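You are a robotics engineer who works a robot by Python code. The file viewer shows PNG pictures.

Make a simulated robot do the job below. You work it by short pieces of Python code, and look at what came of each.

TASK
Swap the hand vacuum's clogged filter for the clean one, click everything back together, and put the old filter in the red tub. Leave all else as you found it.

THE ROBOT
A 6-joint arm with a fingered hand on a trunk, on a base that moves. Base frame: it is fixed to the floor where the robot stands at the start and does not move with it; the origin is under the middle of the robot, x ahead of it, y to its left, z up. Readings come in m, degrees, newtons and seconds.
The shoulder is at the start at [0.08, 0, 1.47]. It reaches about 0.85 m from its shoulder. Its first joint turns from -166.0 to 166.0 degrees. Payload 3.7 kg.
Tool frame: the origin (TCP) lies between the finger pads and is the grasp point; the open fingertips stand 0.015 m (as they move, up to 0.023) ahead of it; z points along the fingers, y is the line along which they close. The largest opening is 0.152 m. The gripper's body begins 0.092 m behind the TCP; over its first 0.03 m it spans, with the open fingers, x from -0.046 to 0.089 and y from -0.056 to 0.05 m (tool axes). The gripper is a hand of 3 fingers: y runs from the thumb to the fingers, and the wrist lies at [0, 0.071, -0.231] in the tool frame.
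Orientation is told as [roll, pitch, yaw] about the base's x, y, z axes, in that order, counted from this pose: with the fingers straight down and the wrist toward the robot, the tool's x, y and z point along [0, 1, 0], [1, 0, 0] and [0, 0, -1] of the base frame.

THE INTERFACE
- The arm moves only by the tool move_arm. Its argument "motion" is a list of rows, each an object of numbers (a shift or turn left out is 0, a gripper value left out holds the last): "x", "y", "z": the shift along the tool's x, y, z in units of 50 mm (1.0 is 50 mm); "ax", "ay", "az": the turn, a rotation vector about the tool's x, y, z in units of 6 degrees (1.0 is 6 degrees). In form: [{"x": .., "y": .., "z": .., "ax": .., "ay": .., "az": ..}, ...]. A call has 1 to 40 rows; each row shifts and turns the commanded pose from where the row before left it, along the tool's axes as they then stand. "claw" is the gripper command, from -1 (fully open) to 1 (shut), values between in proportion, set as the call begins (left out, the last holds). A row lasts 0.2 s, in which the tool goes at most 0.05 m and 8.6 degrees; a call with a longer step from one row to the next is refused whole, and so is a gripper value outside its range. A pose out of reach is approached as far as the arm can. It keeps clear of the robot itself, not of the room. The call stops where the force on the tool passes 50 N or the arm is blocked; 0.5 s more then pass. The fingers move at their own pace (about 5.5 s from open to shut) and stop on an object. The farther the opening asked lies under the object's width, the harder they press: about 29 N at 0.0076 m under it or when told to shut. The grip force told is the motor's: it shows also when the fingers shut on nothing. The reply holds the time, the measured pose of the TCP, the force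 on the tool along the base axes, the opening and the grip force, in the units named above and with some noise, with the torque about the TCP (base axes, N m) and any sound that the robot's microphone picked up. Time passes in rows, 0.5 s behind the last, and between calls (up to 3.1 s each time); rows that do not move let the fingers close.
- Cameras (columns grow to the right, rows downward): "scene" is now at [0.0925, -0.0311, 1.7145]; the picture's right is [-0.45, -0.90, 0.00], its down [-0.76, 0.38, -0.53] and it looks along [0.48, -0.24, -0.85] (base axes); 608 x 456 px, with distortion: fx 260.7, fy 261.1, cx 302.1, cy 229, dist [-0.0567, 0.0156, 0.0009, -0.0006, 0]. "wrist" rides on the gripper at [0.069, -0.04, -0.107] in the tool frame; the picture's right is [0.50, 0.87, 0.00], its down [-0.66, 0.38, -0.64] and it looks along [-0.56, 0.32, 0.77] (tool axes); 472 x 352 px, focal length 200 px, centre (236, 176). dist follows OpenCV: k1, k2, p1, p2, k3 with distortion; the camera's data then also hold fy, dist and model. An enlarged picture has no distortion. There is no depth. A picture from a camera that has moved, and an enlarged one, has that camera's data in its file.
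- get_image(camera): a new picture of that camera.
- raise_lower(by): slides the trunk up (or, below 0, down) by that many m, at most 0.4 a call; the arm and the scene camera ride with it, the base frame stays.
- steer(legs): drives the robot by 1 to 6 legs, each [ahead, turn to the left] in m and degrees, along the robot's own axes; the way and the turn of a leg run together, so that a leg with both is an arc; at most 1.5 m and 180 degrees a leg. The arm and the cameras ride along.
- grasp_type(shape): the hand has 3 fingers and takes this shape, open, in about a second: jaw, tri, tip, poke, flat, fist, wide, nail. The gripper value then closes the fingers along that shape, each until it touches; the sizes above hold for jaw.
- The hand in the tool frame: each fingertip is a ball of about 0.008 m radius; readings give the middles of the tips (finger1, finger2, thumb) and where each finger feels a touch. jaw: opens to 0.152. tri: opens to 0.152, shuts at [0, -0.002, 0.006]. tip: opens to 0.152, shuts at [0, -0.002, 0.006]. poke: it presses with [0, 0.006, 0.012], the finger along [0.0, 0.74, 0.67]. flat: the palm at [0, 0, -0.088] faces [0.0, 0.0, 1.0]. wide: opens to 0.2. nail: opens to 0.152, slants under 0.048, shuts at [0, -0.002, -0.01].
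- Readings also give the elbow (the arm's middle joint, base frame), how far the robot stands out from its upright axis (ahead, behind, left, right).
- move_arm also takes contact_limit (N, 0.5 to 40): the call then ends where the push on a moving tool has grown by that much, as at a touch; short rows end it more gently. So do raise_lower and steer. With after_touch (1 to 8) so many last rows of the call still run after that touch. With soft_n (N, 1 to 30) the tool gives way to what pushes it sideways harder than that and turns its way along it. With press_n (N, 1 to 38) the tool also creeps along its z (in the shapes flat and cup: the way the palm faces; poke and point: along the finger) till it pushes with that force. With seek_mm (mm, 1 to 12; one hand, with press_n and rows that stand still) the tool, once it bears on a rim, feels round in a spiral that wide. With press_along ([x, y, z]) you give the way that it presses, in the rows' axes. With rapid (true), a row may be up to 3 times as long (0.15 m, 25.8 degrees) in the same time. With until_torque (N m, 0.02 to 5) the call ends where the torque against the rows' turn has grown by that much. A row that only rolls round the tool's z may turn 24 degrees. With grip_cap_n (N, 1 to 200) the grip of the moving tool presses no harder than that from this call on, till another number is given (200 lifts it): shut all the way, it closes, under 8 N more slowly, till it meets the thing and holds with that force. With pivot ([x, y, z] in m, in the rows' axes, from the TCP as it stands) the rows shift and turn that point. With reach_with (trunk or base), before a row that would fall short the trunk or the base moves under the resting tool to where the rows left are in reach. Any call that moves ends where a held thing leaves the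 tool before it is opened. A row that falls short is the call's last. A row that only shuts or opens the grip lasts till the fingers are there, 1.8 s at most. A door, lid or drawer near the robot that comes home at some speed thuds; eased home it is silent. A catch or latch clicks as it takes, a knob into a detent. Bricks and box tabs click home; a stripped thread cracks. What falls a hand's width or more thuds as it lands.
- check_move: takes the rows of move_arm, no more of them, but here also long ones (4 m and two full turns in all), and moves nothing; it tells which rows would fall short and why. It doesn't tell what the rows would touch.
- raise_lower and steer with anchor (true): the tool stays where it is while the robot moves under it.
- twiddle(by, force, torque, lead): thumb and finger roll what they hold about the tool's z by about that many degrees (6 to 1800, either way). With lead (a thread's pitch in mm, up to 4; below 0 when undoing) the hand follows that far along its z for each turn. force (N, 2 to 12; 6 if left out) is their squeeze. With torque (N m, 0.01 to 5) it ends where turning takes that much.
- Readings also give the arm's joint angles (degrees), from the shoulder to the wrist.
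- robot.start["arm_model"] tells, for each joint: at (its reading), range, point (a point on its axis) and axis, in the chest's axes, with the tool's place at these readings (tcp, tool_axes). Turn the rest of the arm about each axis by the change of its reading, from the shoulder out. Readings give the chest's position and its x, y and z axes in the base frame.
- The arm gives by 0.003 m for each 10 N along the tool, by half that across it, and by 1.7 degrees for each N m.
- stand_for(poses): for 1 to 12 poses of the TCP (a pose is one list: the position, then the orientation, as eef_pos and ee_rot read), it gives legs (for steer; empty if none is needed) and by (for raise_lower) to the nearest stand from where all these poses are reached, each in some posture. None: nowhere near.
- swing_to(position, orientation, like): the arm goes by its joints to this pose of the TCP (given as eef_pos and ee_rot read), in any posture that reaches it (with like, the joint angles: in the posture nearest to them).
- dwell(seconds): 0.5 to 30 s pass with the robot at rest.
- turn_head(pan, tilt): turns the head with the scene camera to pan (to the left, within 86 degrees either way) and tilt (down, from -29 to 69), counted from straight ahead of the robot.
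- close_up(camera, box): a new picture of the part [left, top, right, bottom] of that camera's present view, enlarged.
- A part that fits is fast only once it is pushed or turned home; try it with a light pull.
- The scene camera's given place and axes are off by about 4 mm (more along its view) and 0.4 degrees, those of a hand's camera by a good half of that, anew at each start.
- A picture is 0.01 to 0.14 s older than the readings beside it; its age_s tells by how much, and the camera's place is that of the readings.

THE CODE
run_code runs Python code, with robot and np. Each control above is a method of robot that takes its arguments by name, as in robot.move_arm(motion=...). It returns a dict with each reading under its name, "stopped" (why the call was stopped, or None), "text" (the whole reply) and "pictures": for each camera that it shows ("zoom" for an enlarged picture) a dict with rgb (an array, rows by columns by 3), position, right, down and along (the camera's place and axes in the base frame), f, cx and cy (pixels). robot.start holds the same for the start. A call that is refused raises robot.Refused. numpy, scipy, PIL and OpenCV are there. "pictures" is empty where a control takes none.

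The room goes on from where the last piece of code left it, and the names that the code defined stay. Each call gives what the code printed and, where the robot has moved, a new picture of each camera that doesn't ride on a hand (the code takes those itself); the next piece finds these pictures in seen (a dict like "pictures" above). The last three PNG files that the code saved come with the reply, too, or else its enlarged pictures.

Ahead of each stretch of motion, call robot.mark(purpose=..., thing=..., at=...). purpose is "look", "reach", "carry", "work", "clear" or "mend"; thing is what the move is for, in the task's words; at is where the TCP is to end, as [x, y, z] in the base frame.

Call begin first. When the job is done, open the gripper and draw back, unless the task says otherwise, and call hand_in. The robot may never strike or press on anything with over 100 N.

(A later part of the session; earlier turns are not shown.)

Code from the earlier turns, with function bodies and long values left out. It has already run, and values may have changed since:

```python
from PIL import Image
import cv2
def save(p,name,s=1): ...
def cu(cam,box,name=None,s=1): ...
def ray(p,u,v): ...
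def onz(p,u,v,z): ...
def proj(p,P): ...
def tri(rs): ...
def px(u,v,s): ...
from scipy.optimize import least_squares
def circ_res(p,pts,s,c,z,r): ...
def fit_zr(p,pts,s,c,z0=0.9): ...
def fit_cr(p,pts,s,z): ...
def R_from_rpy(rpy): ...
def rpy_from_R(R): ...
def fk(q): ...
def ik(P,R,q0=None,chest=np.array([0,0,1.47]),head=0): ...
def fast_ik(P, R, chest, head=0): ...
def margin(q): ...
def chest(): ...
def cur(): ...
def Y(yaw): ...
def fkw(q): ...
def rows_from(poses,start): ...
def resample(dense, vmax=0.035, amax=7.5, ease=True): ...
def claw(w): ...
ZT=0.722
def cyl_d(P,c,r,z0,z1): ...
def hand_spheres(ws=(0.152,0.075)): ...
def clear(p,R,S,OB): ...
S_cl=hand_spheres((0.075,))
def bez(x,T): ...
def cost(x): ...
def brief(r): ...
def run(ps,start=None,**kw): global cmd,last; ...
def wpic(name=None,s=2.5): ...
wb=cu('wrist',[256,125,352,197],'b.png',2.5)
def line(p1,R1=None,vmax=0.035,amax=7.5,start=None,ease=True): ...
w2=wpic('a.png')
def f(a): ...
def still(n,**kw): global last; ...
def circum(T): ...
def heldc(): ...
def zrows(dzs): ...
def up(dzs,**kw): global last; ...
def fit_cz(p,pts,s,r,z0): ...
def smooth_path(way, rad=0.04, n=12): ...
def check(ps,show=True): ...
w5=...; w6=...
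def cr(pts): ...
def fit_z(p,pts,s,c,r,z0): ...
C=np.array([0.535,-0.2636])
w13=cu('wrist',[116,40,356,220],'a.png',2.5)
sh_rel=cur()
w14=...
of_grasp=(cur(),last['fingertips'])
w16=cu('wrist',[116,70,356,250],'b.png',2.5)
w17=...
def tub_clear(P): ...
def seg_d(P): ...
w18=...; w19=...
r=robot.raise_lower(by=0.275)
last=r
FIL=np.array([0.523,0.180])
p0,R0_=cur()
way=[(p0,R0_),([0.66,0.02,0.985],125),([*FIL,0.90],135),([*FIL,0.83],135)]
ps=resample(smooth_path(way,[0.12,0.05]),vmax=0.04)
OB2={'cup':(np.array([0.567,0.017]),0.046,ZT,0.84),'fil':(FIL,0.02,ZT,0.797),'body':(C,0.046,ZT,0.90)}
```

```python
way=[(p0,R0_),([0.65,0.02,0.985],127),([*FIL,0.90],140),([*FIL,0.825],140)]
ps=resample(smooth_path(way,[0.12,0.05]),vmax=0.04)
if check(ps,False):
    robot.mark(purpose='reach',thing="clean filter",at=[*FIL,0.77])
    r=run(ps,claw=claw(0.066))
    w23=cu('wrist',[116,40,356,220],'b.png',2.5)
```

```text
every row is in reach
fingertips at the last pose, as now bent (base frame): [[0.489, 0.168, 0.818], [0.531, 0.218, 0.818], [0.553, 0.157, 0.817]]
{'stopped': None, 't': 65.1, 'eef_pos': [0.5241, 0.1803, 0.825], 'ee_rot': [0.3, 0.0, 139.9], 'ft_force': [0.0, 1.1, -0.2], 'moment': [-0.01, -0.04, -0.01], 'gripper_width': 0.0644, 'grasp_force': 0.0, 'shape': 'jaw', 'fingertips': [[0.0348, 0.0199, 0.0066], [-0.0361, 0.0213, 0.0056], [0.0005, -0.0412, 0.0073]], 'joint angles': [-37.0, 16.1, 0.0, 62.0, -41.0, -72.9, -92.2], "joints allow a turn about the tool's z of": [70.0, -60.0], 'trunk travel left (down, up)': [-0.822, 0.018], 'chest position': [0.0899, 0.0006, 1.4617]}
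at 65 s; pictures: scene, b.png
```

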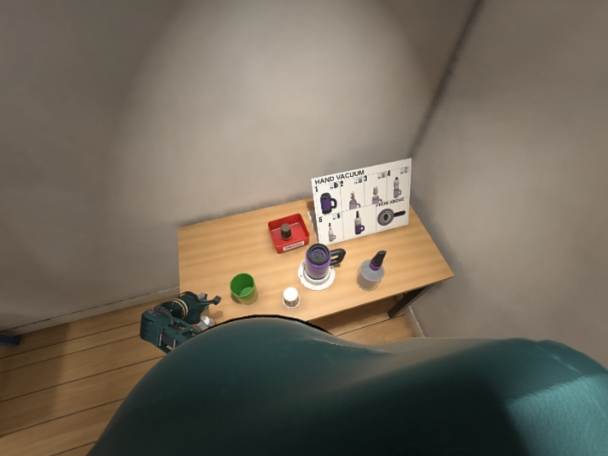

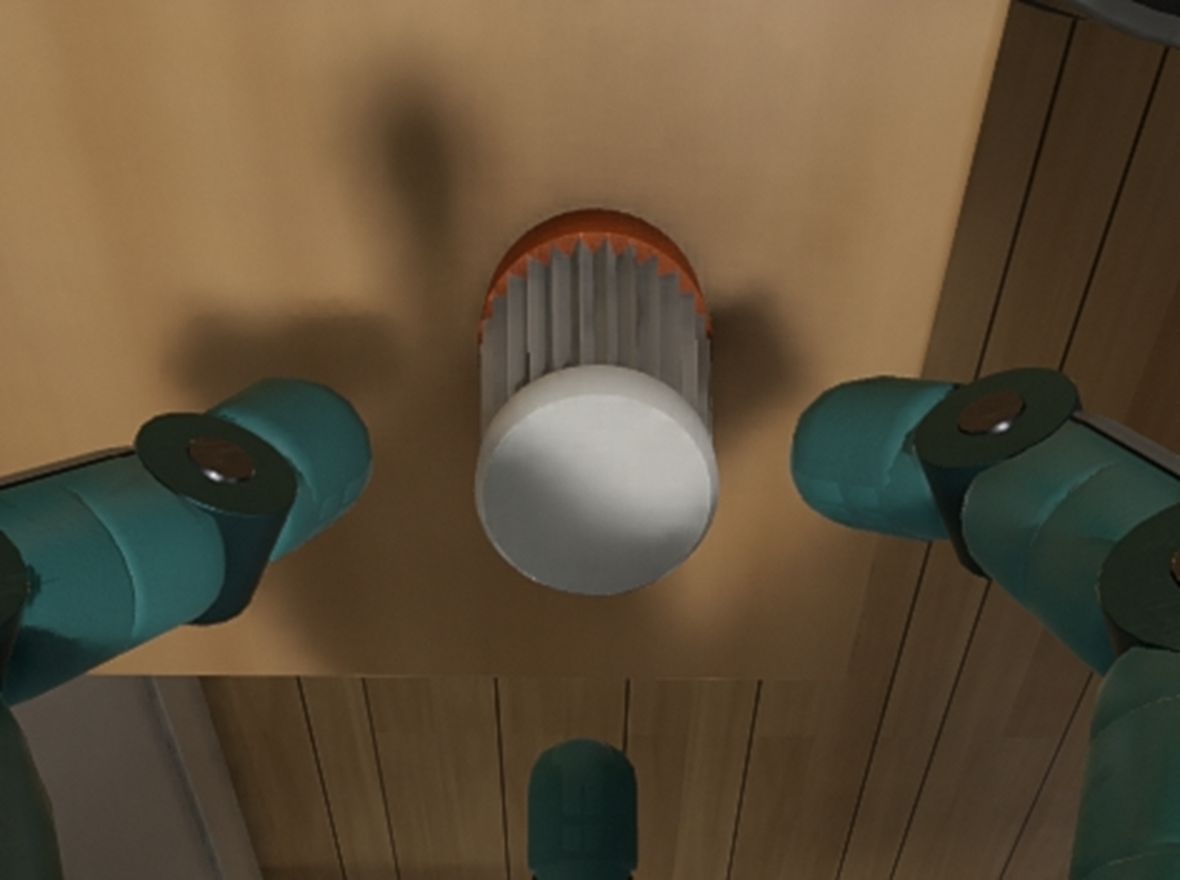

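```python
capn=[(482,497),(711,498),(596,393),(597,594)]
print('cap',fit_cz(w23,capn,2.5,0.0182,0.796),fit_cr(w23,capn,2.5,0.7965))
print('base',fit_cr(w23,[(597,209),(520,237),(675,240),(490,285),(705,290)],2.5,0.719))
a,_=fit_cr(w23,capn,2.5,0.7965)
FIL=a[:2]
if np.linalg.norm(FIL-[0.523,0.18])<0.008:
    robot.mark(purpose='reach',thing="clean filter",at=[*FIL,0.77])
    r=run(line([*FIL,0.770],Y(140),vmax=0.02),claw=claw(0.056))
    w24=cu('wrist',[116,70,356,250],'a.png',2.5); nf_pre=cur()
    r=still(2,claw=1)
    print(heldc()); nf_grasp=(cur(),last['fingertips'])
    w25=cu('wrist',[116,70,356,250],'b.png',2.5)
```

```text
cap (array([0.522 , 0.182 , 0.7946]), np.float64(0.0)) (array([0.5219, 0.1809, 0.0179]), np.float64(0.0))
base (array([0.5216, 0.1829, 0.0247]), np.float64(0.0002))
{'stopped': None, 't': 66.4, 'eef_pos': [0.5238, 0.1805, 0.768], 'ee_rot': [-0.3, 0.4, 139.9], 'ft_force': [0.1, 0.5, -0.1], 'moment': [0.0, 0.02, 0.01], 'gripper_width': 0.0554, 'grasp_force': 0.1, 'shape': 'jaw', 'fingertips': [[0.0311, 0.0177, 0.0056], [-0.031, 0.0172, 0.0058], [0.0, -0.036, 0.006]], 'joint angles': [-37.2, 23.1, 0.0, 36.3, -47.2, -59.1, -77.3], "joints allow a turn about the tool's z of": [10.0, -60.0], 'trunk travel left (down, up)': [-0.822, 0.018], 'chest position': [0.0898, 0.0005, 1.4616]}
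{'stopped': None, 't': 67.9, 'eef_pos': [0.5233, 0.1801, 0.768], 'ee_rot': [-0.2, 0.4, 139.9], 'ft_force': [-1.0, -0.2, 0.3], 'mean force': [0.05, -0.28, 0.13], 'moment': [-0.03, -0.03, -0.04], 'gripper_width': 0.0379, 'grasp_force': 20.3, 'shape': 'jaw', 'fingertips': [[0.0243, 0.0139, 0.006], [-0.0213, 0.0135, 0.0048], [0.0001, -0.026, 0.006]], 'touch': [[0.0214, 0.0109, 0.0064], [-0.0167, 0.0106, 0.0053], [0.0005, -0.021, 0.0058]], 'joint angles': [-37.2, 23.0, 0.0, 36.4, -47.2, -59.2, -77.4], "joints allow a turn about the tool's z of": [10.0, -60.0], 'trunk travel left (down, up)': [-0.822, 0.018], 'chest position': [0.0896, 0.0003, 1.4616]}
(array([0.522 , 0.1791, 0.762 ]), array([0.0016, 0.0004]), np.float64(0.0264))
at 68 s; pictures: scene, a.png, b.png
```

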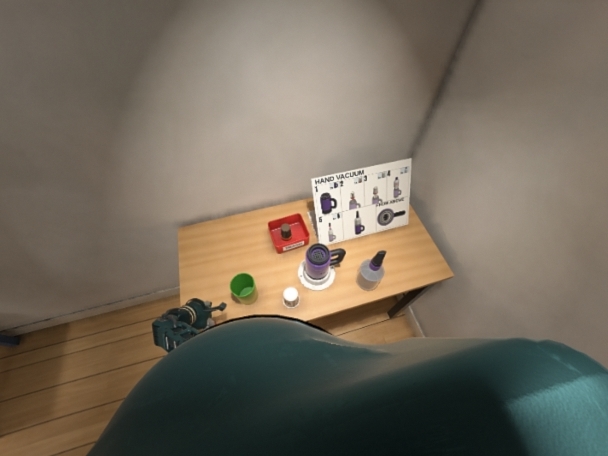

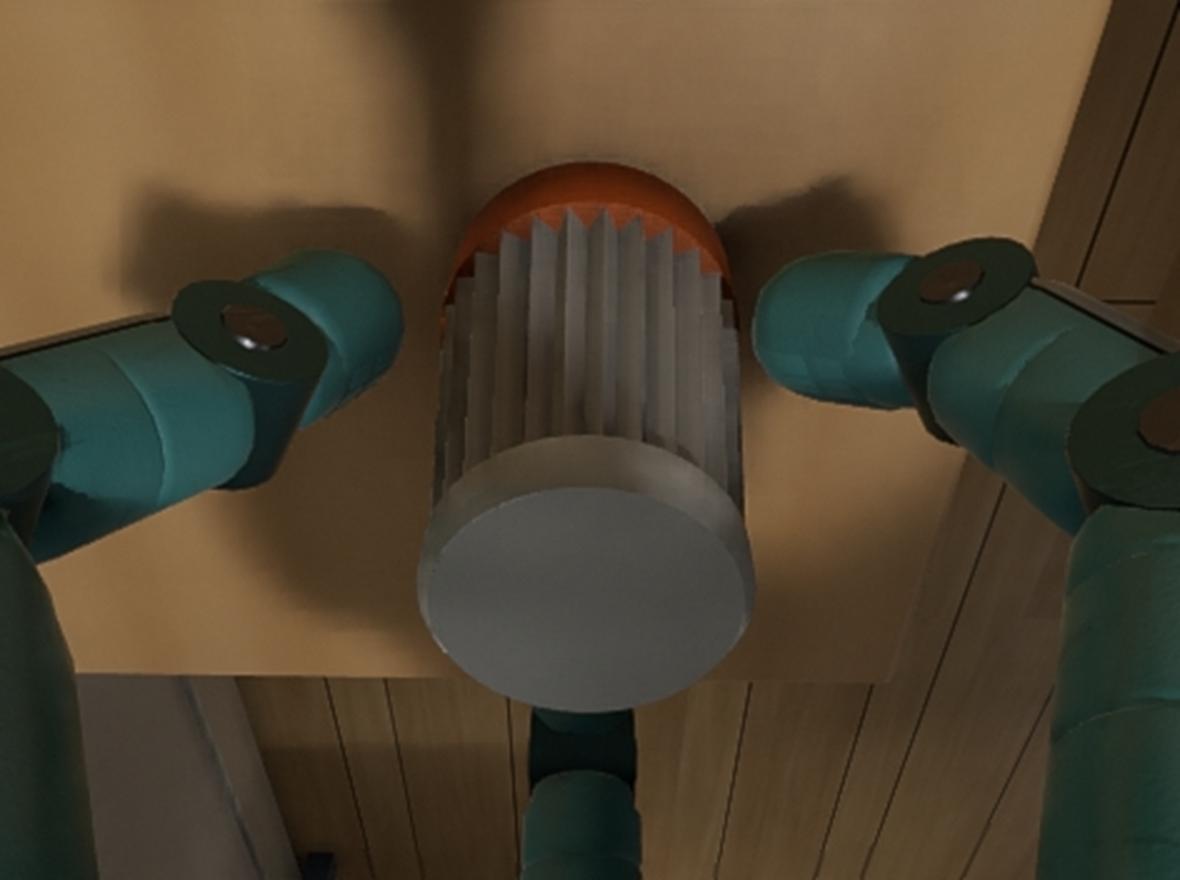

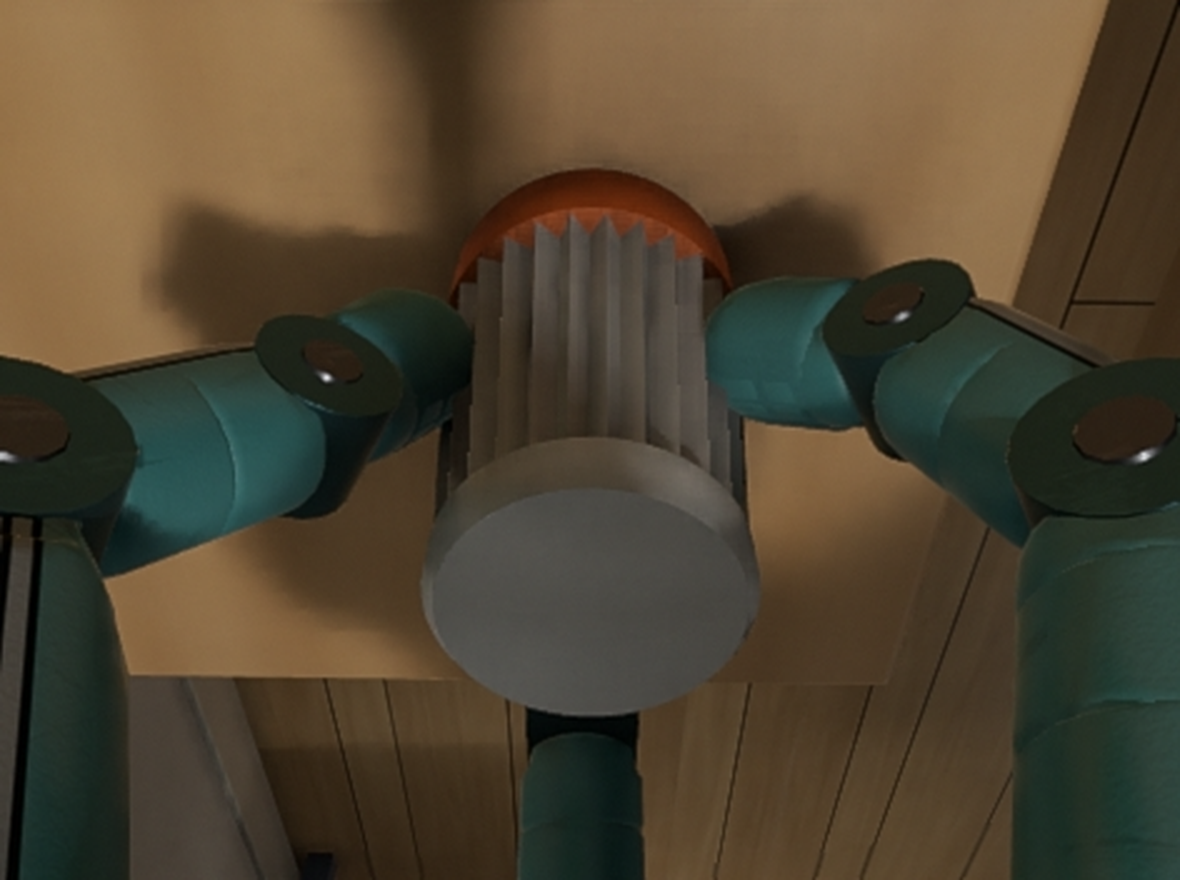

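```python
p0,R0_=cur()
G=np.array([0.5357,-0.2640])
way=[(p0,R0_),([p0[0],p0[1],0.92],138),([0.535,-0.04,0.972],125),([*G,0.98],110),([*G,0.953],110)]
ps=resample(smooth_path(way,[0.06,0.08,0.022]),vmax=0.036)
SF=np.vstack([hand_spheres((0.038,)),[[0,0,0.03,0.03]]])
print([ {k:round(v,3) for k,v in clear(p,R,SF,{k:OB2[k] for k in('cup','body')}).items()} for p,R in ps])
if check(ps,True):
    robot.mark(purpose='carry',thing="clean filter",at=[*G,0.923])
    r=run(ps)
    w26=cu('wrist',[116,55,356,235],'b.png',2.5)
```

```text
[{'cup': 0.055, 'body': 0.292}, {'cup': 0.072, 'body': 0.295}, {'cup': 0.081, 'body': 0.3}, {'cup': 0.09, 'body': 0.305}, {'cup': 0.079, 'body': 0.296}, {'cup': 0.062, 'body': 0.275}, {'cup': 0.05, 'body': 0.251}, {'cup': 0.05, 'body': 0.229}, {'cup': 0.058, 'body': 0.202}, {'cup': 0.065, 'body': 0.172}, {'cup': 0.074, 'body': 0.14}, {'cup': 0.091, 'body': 0.107}, {'cup': 0.113, 'body': 0.075}, {'cup': 0.139, 'body': 0.045}, {'cup': 0.169, 'body': 0.023}, {'cup': 0.2, 'body': 0.019}, {'cup': 0.225, 'body': 0.01}, {'cup': 0.221, 'body': -0.007}]
[0.523 0.18  0.786] [ -0.   0. 140.] [-37.  20.  47. -45. -64. -83.] 0.0
[0.523 0.18  0.821] [ -0.   0. 139.] [-37.  16.  61. -41. -72. -91.] 0.0
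[0.523 0.18  0.857] [ -0.   0. 139.] [-37.  14.  72. -40. -80. -97.] 0.0
[0.524 0.175 0.892] [ -0.   0. 138.] [ -36.   13.   82.  -39.  -86. -102.] 0.0
[0.525 0.154 0.92 ] [ -0.   0. 137.] [ -34.   11.   90.  -39.  -90. -107.] 0.0
[0.526 0.122 0.934] [  0.   0. 135.] [ -29.    9.   96.  -38.  -92. -111.] 0.0
[0.528 0.087 0.942] [  0.   0. 133.] [ -24.    8.  100.  -38.  -92. -115.] 0.0
[0.53  0.053 0.95 ] [  0.   0. 130.] [ -19.    7.  103.  -37.  -92. -119.] 0.0
[0.532 0.018 0.958] [  0.   0. 128.] [ -13.    6.  105.  -35.  -91. -123.] 0.0
[ 0.533 -0.017  0.965] [  0.   0. 126.] [  -7.    6.  107.  -34.  -91. -126.] 0.0
[ 0.534 -0.052  0.97 ] [  0.   0. 124.] [  -1.    6.  108.  -33.  -89. -130.] 0.0
[ 0.535 -0.087  0.973] [  0.   0. 122.] [   5.    7.  107.  -31.  -88. -133.] 0.0
[ 0.535 -0.123  0.975] [  0.   0. 119.] [  11.    8.  106.  -30.  -87. -136.] 0.0
[ 0.535 -0.158  0.976] [  0.   0. 117.] [  16.   10.  104.  -28.  -85. -138.] 0.0
[ 0.535 -0.194  0.977] [  0.   0. 115.] [  21.   12.  101.  -27.  -83. -140.] 0.0
[ 0.536 -0.229  0.979] [  0.   0. 112.] [  26.   15.   98.  -26.  -82. -141.] 0.0
[ 0.536 -0.261  0.97 ] [  0.   0. 110.] [  30.   17.   92.  -25.  -78. -142.] 0.0
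[ 0.536 -0.264  0.953] [  0.   0. 110.] [  30.   17.   89.  -25.  -75. -140.] 0.0
every row is in reach
fingertips at the last pose, as now bent (base frame): [[0.509, -0.259, 0.947], [0.553, -0.244, 0.948], [0.546, -0.288, 0.947]]
{'stopped': None, 't': 72.0, 'eef_pos': [0.5353, -0.261, 0.9528], 'ee_rot': [0.3, -0.5, 110.0], 'ft_force': [-0.2, -0.4, -0.8], 'moment': [-0.02, -0.03, -0.02], 'gripper_width': 0.0375, 'grasp_force': 20.5, 'shape': 'jaw', 'fingertips': [[0.0243, 0.0139, 0.006], [-0.0213, 0.0135, 0.0048], [-0.0002, -0.0248, 0.0062]], 'touch': [[0.0199, 0.0121, 0.0056], [-0.0167, 0.0109, 0.0056], [0.0003, -0.0211, 0.0055]], 'joint angles': [29.9, 17.2, 0.0, 88.6, -25.4, -75.2, -140.1], "joints allow a turn about the tool's z of": [80.0, -20.0], 'trunk travel left (down, up)': [-0.822, 0.018], 'chest position': [0.0895, 0.0006, 1.4617]}
at 72 s; pictures: scene, b.png
```

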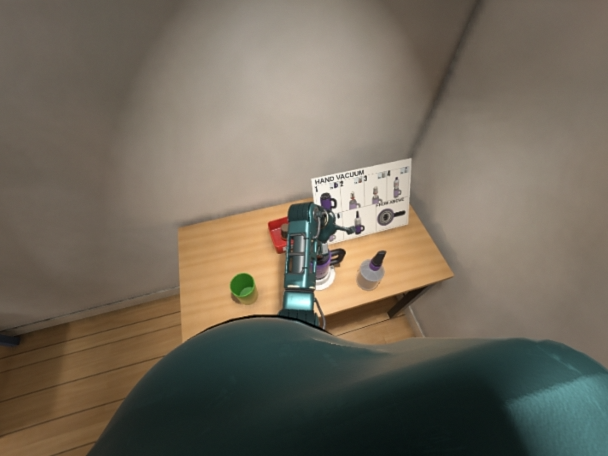

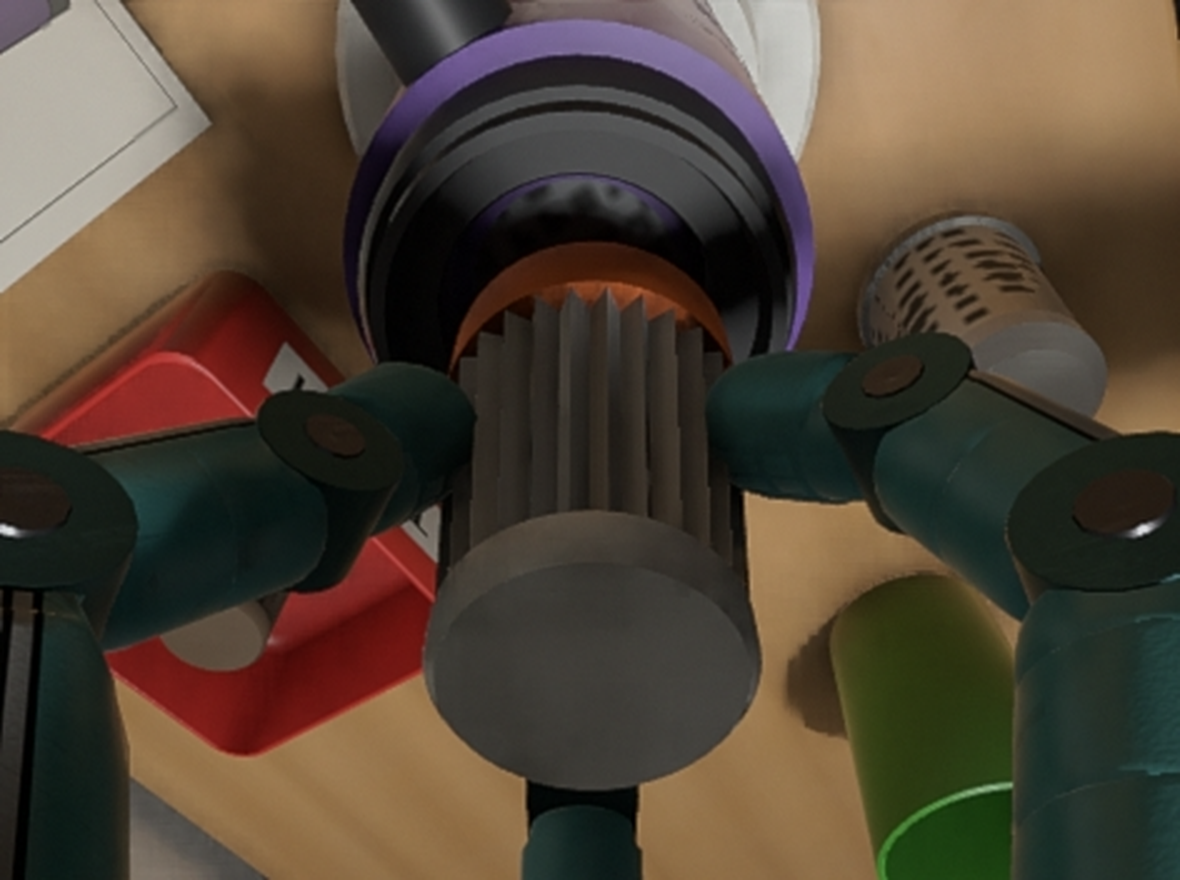

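```python
from scipy.ndimage import map_coordinates,gaussian_filter
def edge_pts(p,c,z,r,angs,feat,span=5,sign=-1):
    F=gaussian_filter(feat(p['rgb'].astype(float)),0.7)
    d=np.array(p['position'][:2])-c;a0=np.arctan2(d[1],d[0]);out=[]
    for a in np.radians(angs):
        u=np.array([np.cos(a0+a),np.sin(a0+a)])
        q0,q1=proj(p,[[*(c+r*u),z],[*(c+(r+.001)*u),z]]);n=(q1-q0)/np.linalg.norm(q1-q0)
        t=np.arange(-span,span,.1);Pp=q0+t[:,None]*n
        if Pp.min()<1: continue
        g=sign*np.gradient(map_coordinates(F,[Pp[:,1],Pp[:,0]],order=3));k=np.argmax(g)
        if 2<k<len(t)-3: out.append(tuple(Pp[k]))
    return out
purple=lambda I:np.sqrt(np.clip(I[...,2]-I[...,1],0,None)+4)+0.0*I[...,0]
orange=lambda I:I[...,0]-I[...,2]
def rfit(p,pts,x0,free):
    x0=np.array(x0,float)
    def f(a):
        x=x0.copy();x[free]=a;return circ_res(p,pts,1,x[:2],x[2],x[3])
    s=least_squares(f,x0[free],loss='cauchy',f_scale=0.00015);x=x0.copy();x[free]=s.x
    return x.round(4),float(np.median(np.abs(s.fun)).round(5))
def draw(p,lists,name):
    im=np.array(Image.fromarray(p['rgb']).resize((1180,880),Image.LANCZOS))
    for L in lists:
        for u,v in L: cv2.circle(im,(int(round((u+.5)*2.5-.5)),int(round((v+.5)*2.5-.5))),2,(255,255,0),-1)
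    Image.fromarray(im).save(name)
pur=lambda I:I[...,2]-I[...,1]
def body_fit(p,c0=None):
    c=C.copy() if c0 is None else c0
    for span in (6,3):
        pts=edge_pts(p,c,0.876,0.0453,np.arange(-110,111,4),pur,span);x,e=rfit(p,pts,[*c,0.876,0.0453],[0,1,3]);c=x[:2]
    return x,e,pts
for nme,p,tcp in (('w16',w16,of_grasp[0][0]),('w17',w17,np.array([0.5349,-0.2619,0.9417])),('w26',w26,cur()[0])):
    x,e,pts=body_fit(p);print(nme,'body',x,e,rfit(p,pts,[*x[:3],0.0453],[0,1,2]))
    if nme!='w16':
        c=tcp[:2]+[0,-0.001]
        for span in (7,3):
            po=edge_pts(p,c,tcp[2]-0.0478,0.0244,np.arange(-60,61,3),orange,span);y,e=rfit(p,po,[*c,tcp[2]-0.0478,0.0244],[0,1]);c=y[:2]
        print('  collar',y,e,'offset',(y[:2]-x[:2]).round(4))
draw(w26,[pts,po],'a.png')
print('cap new',fit_cz(w26,[(436,675),(752,680),(594,561),(596,788)],2.5,0.0182,0.98))
print('cap old',fit_cz(w17,[(412,607),(735,612),(572,491),(573,723)],2.5,0.0182,0.97))
```

```text
w16 body [ 0.5333 -0.265   0.876   0.0449] 7e-05 (array([ 0.5338, -0.2645,  0.8746,  0.0453]), 7e-05)
w17 body [ 0.5343 -0.2637  0.876   0.0451] 8e-05 (array([ 0.5346, -0.2634,  0.8751,  0.0453]), 8e-05)
  collar [ 0.5353 -0.2612  0.8939  0.0244] 7e-05 offset [0.001  0.0025]
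w26 body [ 0.5338 -0.2642  0.876   0.045 ] 0.0001 (array([ 0.5341, -0.2638,  0.8748,  0.0453]), 0.0001)
  collar [ 0.5354 -0.2589  0.905   0.0244] 4e-05 offset [0.0016 0.0053]
cap new (array([ 0.5354, -0.2596,  0.9796]), np.float64(0.0001))
cap old (array([ 0.5342, -0.2621,  0.9713]), np.float64(0.0002))
at 72 s; pictures: a.png
```

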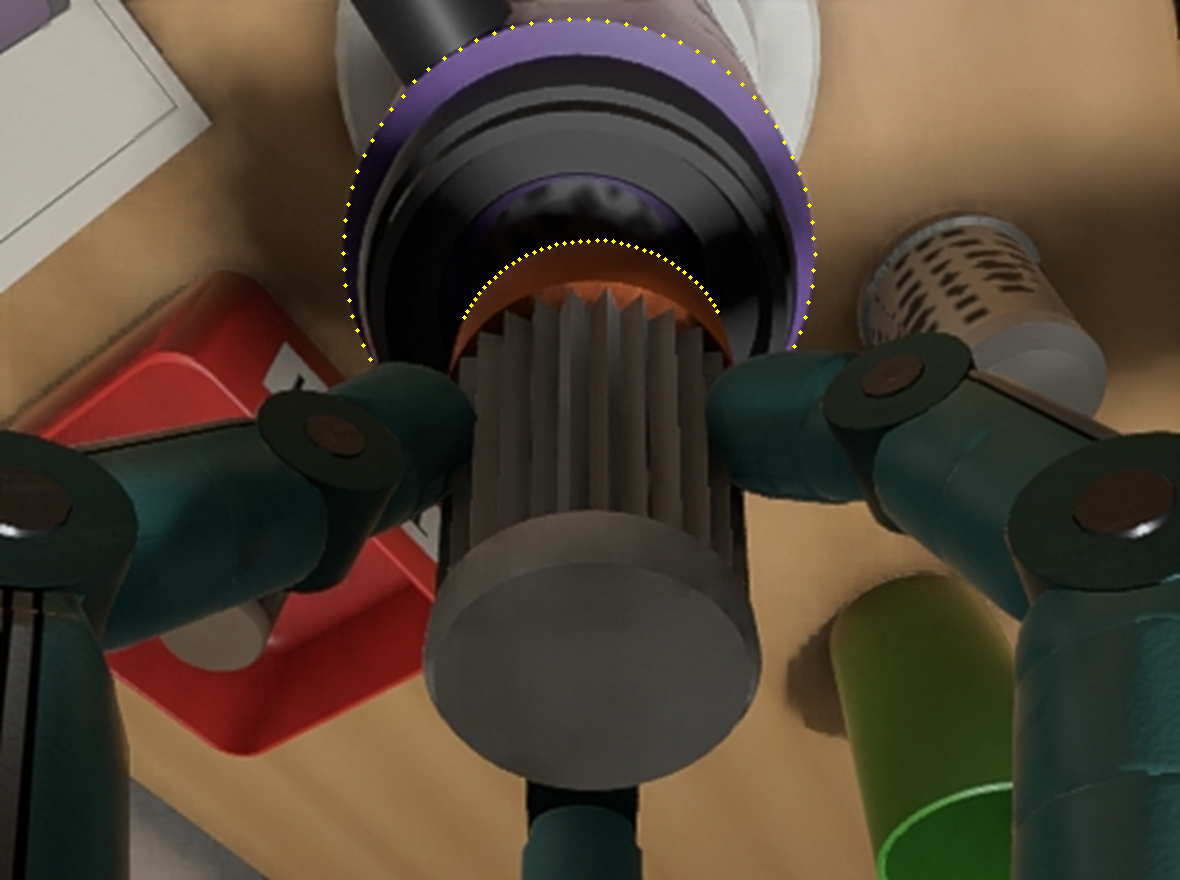

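```python
p0,R0_=cur()
robot.mark(purpose='carry',thing="clean filter",at=[0.5345,-0.2644,0.925])
r=run([(p0+[-0.0005,-0.003,-0.003],Y(110)),(p0+[-0.0005,-0.0033,-0.0075],Y(110))])
w27=cu('wrist',[116,55,356,235],'b.png',2.5)
def collar_off(p,dz=0.0478):
    tcp=cur()[0];x,e,pts=body_fit(p);c=tcp[:2]+[0,0.001]
    for span in (7,3):
        po=edge_pts(p,c,tcp[2]-dz,0.0244,np.arange(-60,61,3),orange,span);y,e=rfit(p,po,[*c,tcp[2]-dz,0.0244],[0,1]);c=y[:2]
    print('body',x,'collar',y,'offset',(y[:2]-x[:2]).round(4))
collar_off(w27,0.049)
```

```text
{'stopped': None, 't': 72.9, 'eef_pos': [0.5383, -0.2648, 0.9452], 'ee_rot': [-0.2, 0.2, 110.0], 'ft_force': [-0.8, -0.2, -0.4], 'moment': [0.01, 0.0, 0.0], 'gripper_width': 0.0375, 'grasp_force': 20.5, 'shape': 'jaw', 'fingertips': [[0.0243, 0.0139, 0.006], [-0.0213, 0.0135, 0.0048], [-0.0002, -0.0248, 0.0062]], 'touch': [[0.0199, 0.011, 0.0053], [-0.0168, 0.0116, 0.0068], [0.0005, -0.0206, 0.0054]], 'joint angles': [30.3, 17.0, 0.0, 87.3, -25.5, -72.9, -139.4], "joints allow a turn about the tool's z of": [90.0, -20.0], 'trunk travel left (down, up)': [-0.822, 0.018], 'chest position': [0.0897, 0.0002, 1.4616]}
body [ 0.5347 -0.2641  0.876   0.0451] collar [ 0.5385 -0.2629  0.8962  0.0244] offset [0.0038 0.0012]
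at 73 s; pictures: scene, b.png
```

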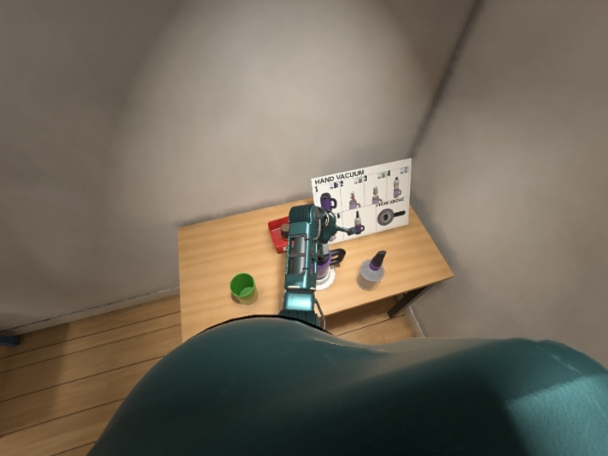

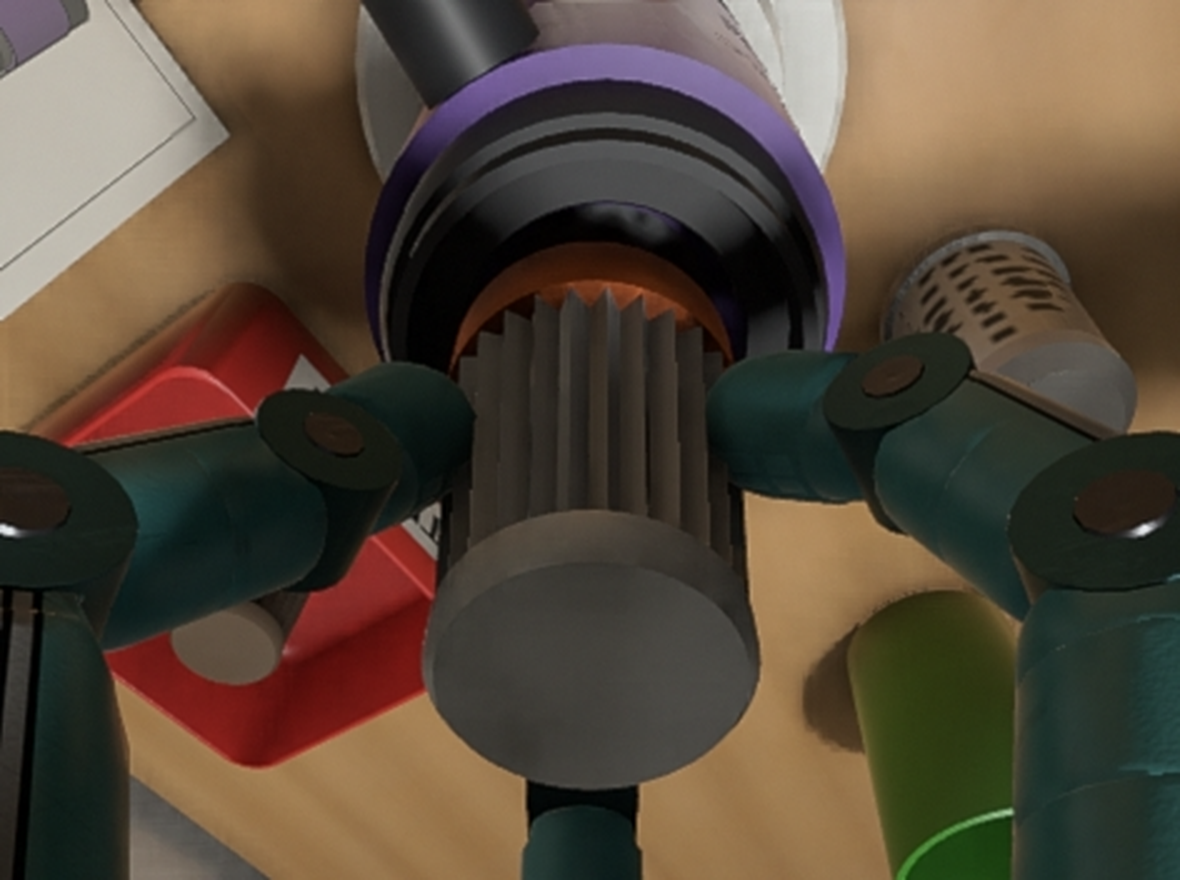

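```python
p0,R0_=cur()
d=np.array([-0.0024,0.001,0])
ps=[(p0+d+[0,0,-0.001],R0_),(p0+d+[0,0,-0.002],R0_)]+[(p0+d+[0,0,-0.002-0.002*i],R0_) for i in range(1,13)]
robot.mark(purpose='carry',thing="clean filter",at=[0.5357,-0.2638,0.925])
r=run(ps,contact_limit=4)
w28=cu('wrist',[116,55,356,235],'b.png',2.5)
print(body_fit(w28)[:2])
```

```text
{'stopped': "stopped in row 14: the force on the tool changed by as much as was asked; the commanded pose now lies on the row's line, as far along as the tool got", 't': 76.1, 'eef_pos': [0.534, -0.2654, 0.9244], 'ee_rot': [-0.2, 0.2, 110.0], 'ft_force': [0.4, 0.0, 1.0], 'moment': [-0.01, 0.01, -0.01], 'gripper_width': 0.0378, 'grasp_force': 26.0, 'shape': 'jaw', 'fingertips': [[0.0243, 0.0139, 0.006], [-0.0213, 0.0135, 0.0048], [0.0001, -0.025, 0.0049]], 'touch': [[0.02, 0.0122, 0.0055], [-0.0166, 0.0114, 0.0057], [0.0005, -0.02, 0.006]], 'joint angles': [30.5, 16.3, 0.0, 84.0, -26.0, -69.2, -137.8], "joints allow a turn about the tool's z of": [320.0, -20.0], 'trunk travel left (down, up)': [-0.822, 0.018], 'chest position': [0.0897, 0.0002, 1.4616], 'stopped in row 14': "the force on the tool changed by as much as was asked; the commanded pose now lies on the row's line, as far along as the tool got"}
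(array([ 0.5335, -0.2646,  0.876 ,  0.0449]), 8e-05)
at 76 s; pictures: scene, b.png
```

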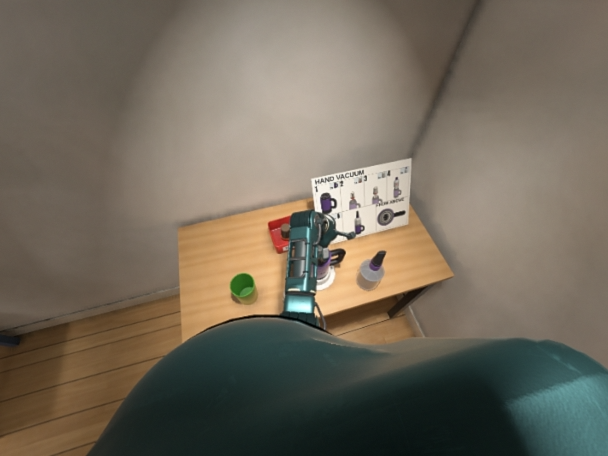

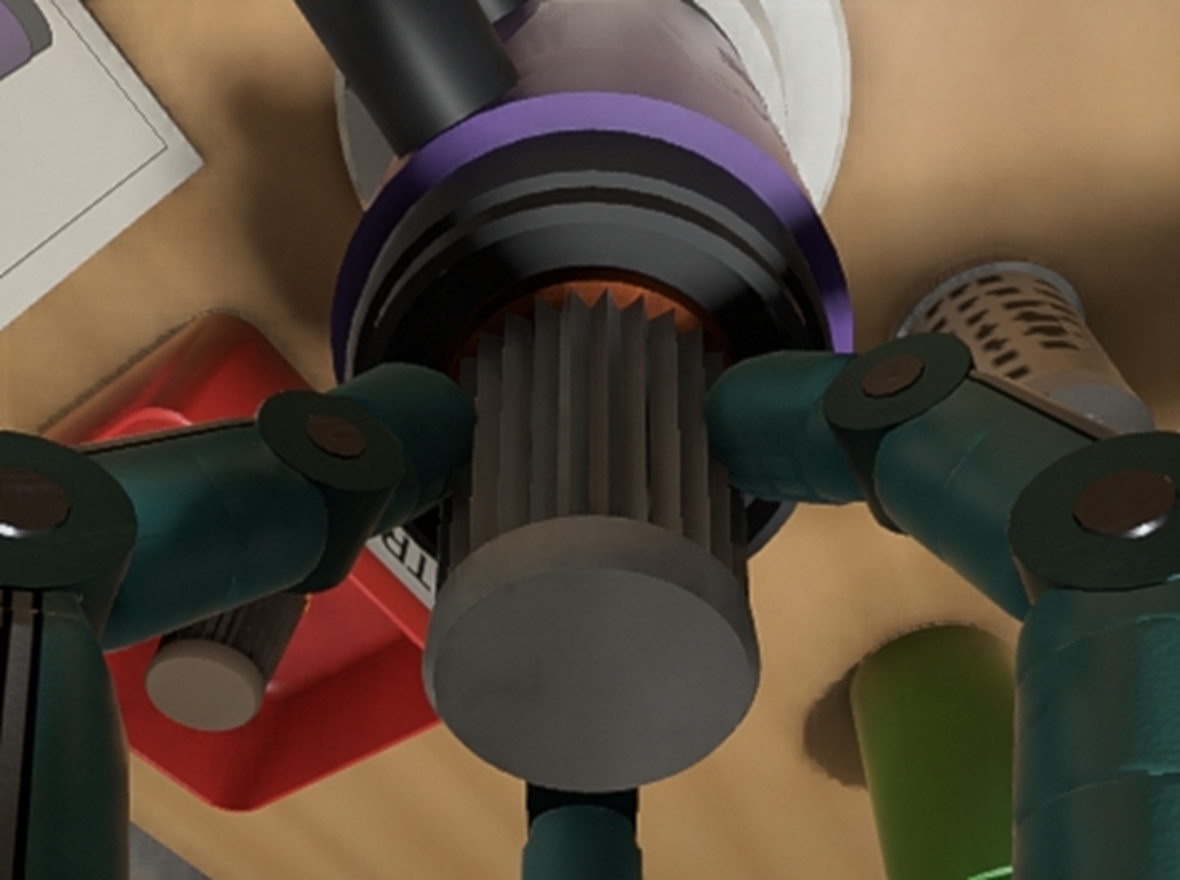

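```python
robot.mark(purpose='work',thing="clean filter",at=[0.534,-0.2654,0.923])
r=still(4,press_n=9);print(r['text'])
w29=cu('wrist',[116,55,356,235],'b.png',2.5)
```

```text
{'stopped': None, 't': 77.4, 'eef_pos': [0.5342, -0.2657, 0.9239], 'ee_rot': [-0.2, 0.4, 110.0], 'ft_force': [-1.3, 1.3, 7.9], 'mean force': [-0.93, 1.16, 7.15], 'moment': [-0.02, 0.06, 0.01], 'gripper_width': 0.0378, 'grasp_force': 29.1, 'shape': 'jaw', 'fingertips': [[0.0237, 0.0137, 0.0045], [-0.0213, 0.0135, 0.0048], [0.0001, -0.025, 0.0049]], 'touch': [[0.0199, 0.0122, 0.0057], [-0.0177, 0.0108, 0.0057], [-0.0002, -0.0199, 0.0061]], 'joint angles': [30.5, 16.4, 0.0, 83.4, -26.1, -68.7, -137.6], "joints allow a turn about the tool's z of": [320.0, -20.0], 'trunk travel left (down, up)': [-0.822, 0.018], 'chest position': [0.0887, -0.0, 1.4626]}
t: 77.4
eef_pos: [0.5342, -0.2657, 0.9239]
ee_rot: [-0.2, 0.4, 110.0]
ft_force: [-1.3, 1.3, 7.9]
mean force: [-0.93, 1.16, 7.15]
moment: [-0.02, 0.06, 0.01]
gripper_width: 0.0378
grasp_force: 29.1
shape: jaw
fingertips: [[0.0237, 0.0137, 0.0045], [-0.0213, 0.0135, 0.0048], [0.0001, -0.025, 0.0049]]
touch: [[0.0199, 0.0122, 0.0057], [-0.0177, 0.0108, 0.0057], [-0.0002, -0.0199, 0.0061]]
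joint angles: [30.5, 16.4, 0.0, 83.4, -26.1, -68.7, -137.6]
elbow: [0.2832, -0.0651, 1.1441]
joints allow a turn about the tool's z of: [320.0, -20.0]
trunk travel left (down, up): [-0.822, 0.018]
robot x, y, heading: [0.0883, -0.0018, 0.2]
stands out: [0.496, 0.268, 0.304, 0.353]
chest position: [0.0887, -0.0, 1.4626]
chest axes: [[1.0, 0.0019, 0.001], [-0.0019, 1.0, -0.0007], [-0.001, 0.0007, 1.0]]
head pan, tilt: [-26.5, 57.8]
at 77 s; pictures: scene, b.png
```

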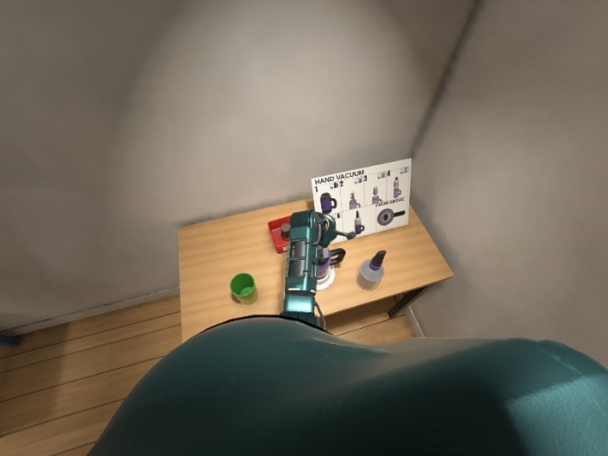

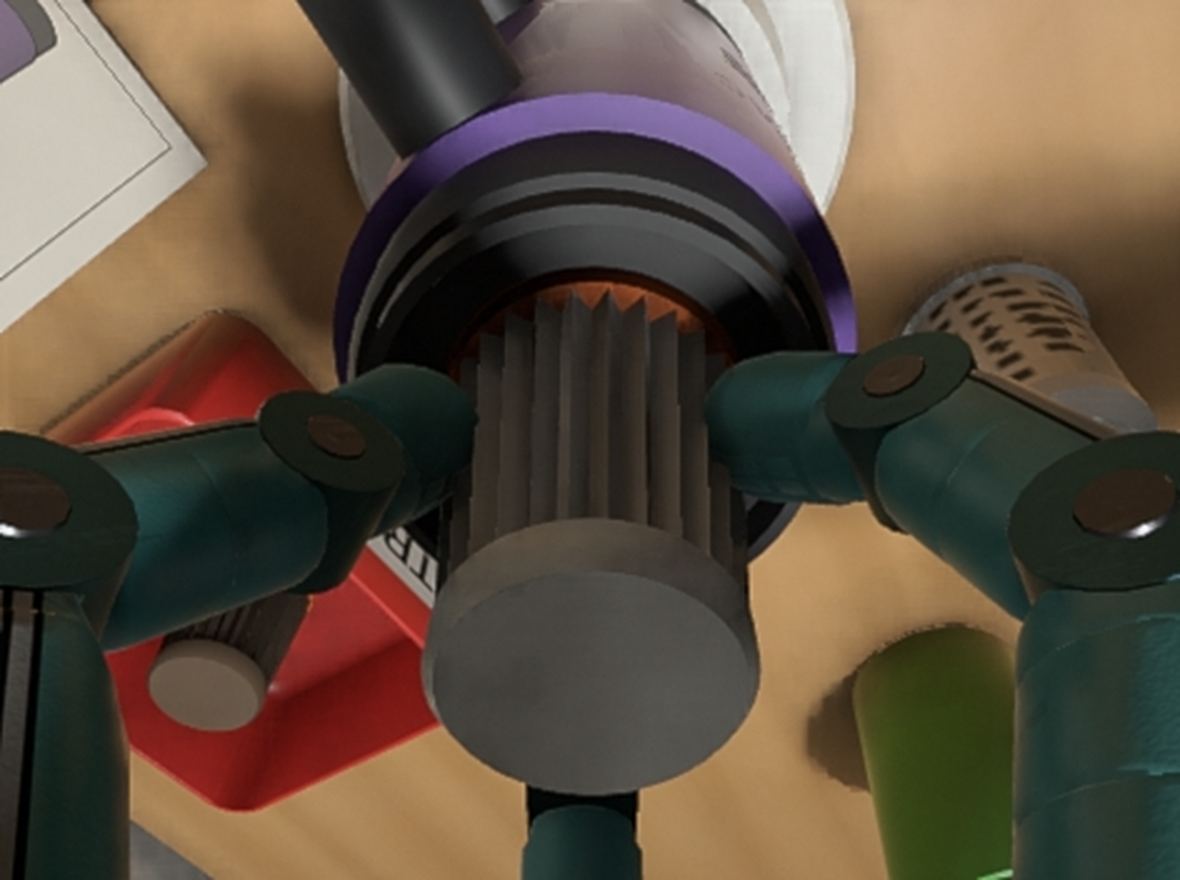

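```python
a,e=fit_cz(w13,[(353,750),(817,752),(585,589),(720,622),(450,620)],2.5,0.0258,0.795);print(a,e,sh_rel[0])
SP=a[:2]
robot.mark(purpose='clear',thing="clean filter",at=[0.534,-0.265,0.99])
r=still(1,claw=claw(0.078))
w30=cu('wrist',[116,70,356,250],'a.png',2.5)
p0,R0_=cur()
way=[(p0,R0_),([p0[0],p0[1],1.003],110),([*SP,0.995],114),([*SP,0.812],114)]
ps=resample(smooth_path(way,[0.025,0.075]),vmax=0.036)
OB3={'body':(C,0.046,ZT,0.90),'fil':(C,0.022,ZT,0.955),'cup':OB2['cup']}
print([min(clear(p,R,hand_spheres((0.078,)),OB3).values()).__round__(3) for p,R in ps])
if check(ps,False):
    robot.mark(purpose='reach',thing="filter's shroud",at=[*SP,0.768])
    r=run(ps)
    w31=cu('wrist',[116,40,356,220],'b.png',2.5)
    nf2=cu('scene',[295,236,343,272],'c.png',2)
```

```text
[ 0.4778 -0.1256  0.7973] 0.0001 [ 0.4769 -0.1259  0.7665]
{'stopped': None, 't': 79.4, 'eef_pos': [0.5354, -0.2669, 0.9237], 'ee_rot': [-0.3, 0.2, 110.0], 'ft_force': [-0.1, -0.3, -0.2], 'mean force': [-0.07, 0.39, 1.2], 'moment': [-0.02, 0.02, 0.0], 'gripper_width': 0.0771, 'grasp_force': 0.1, 'shape': 'jaw', 'fingertips': [[0.0409, 0.0231, 0.0064], [-0.0407, 0.024, 0.0065], [-0.0001, -0.0469, 0.0062]], 'joint angles': [30.6, 16.4, 0.0, 83.4, -26.0, -68.8, -137.6], "joints allow a turn about the tool's z of": [320.0, -20.0], 'trunk travel left (down, up)': [-0.822, 0.018], 'chest position': [0.0908, -0.0001, 1.4618]}
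[0.014, 0.015, 0.027, 0.024, 0.025, 0.042, 0.061, 0.05, 0.045, 0.04, 0.04, 0.04]
every row is in reach
fingertips at the last pose, as now bent (base frame): [[0.429, -0.121, 0.803], [0.504, -0.087, 0.802], [0.495, -0.168, 0.802]]
{'stopped': None, 't': 82.2, 'eef_pos': [0.4771, -0.1236, 0.8072], 'ee_rot': [0.2, 0.0, 114.4], 'ft_force': [0.4, 0.2, -0.1], 'moment': [0.01, -0.02, 0.02], 'gripper_width': 0.0776, 'grasp_force': 0.2, 'shape': 'jaw', 'fingertips': [[0.041, 0.0239, 0.0061], [-0.0407, 0.024, 0.0065], [-0.0001, -0.0469, 0.0062]], 'joint angles': [12.1, -0.4, 0.0, 79.8, -37.2, -59.1, -112.7], "joints allow a turn about the tool's z of": [310.0, -40.0], 'trunk travel left (down, up)': [-0.822, 0.018], 'chest position': [0.0911, -0.0001, 1.4619]}
at 82 s; pictures: scene, a.png, b.png, c.png
```

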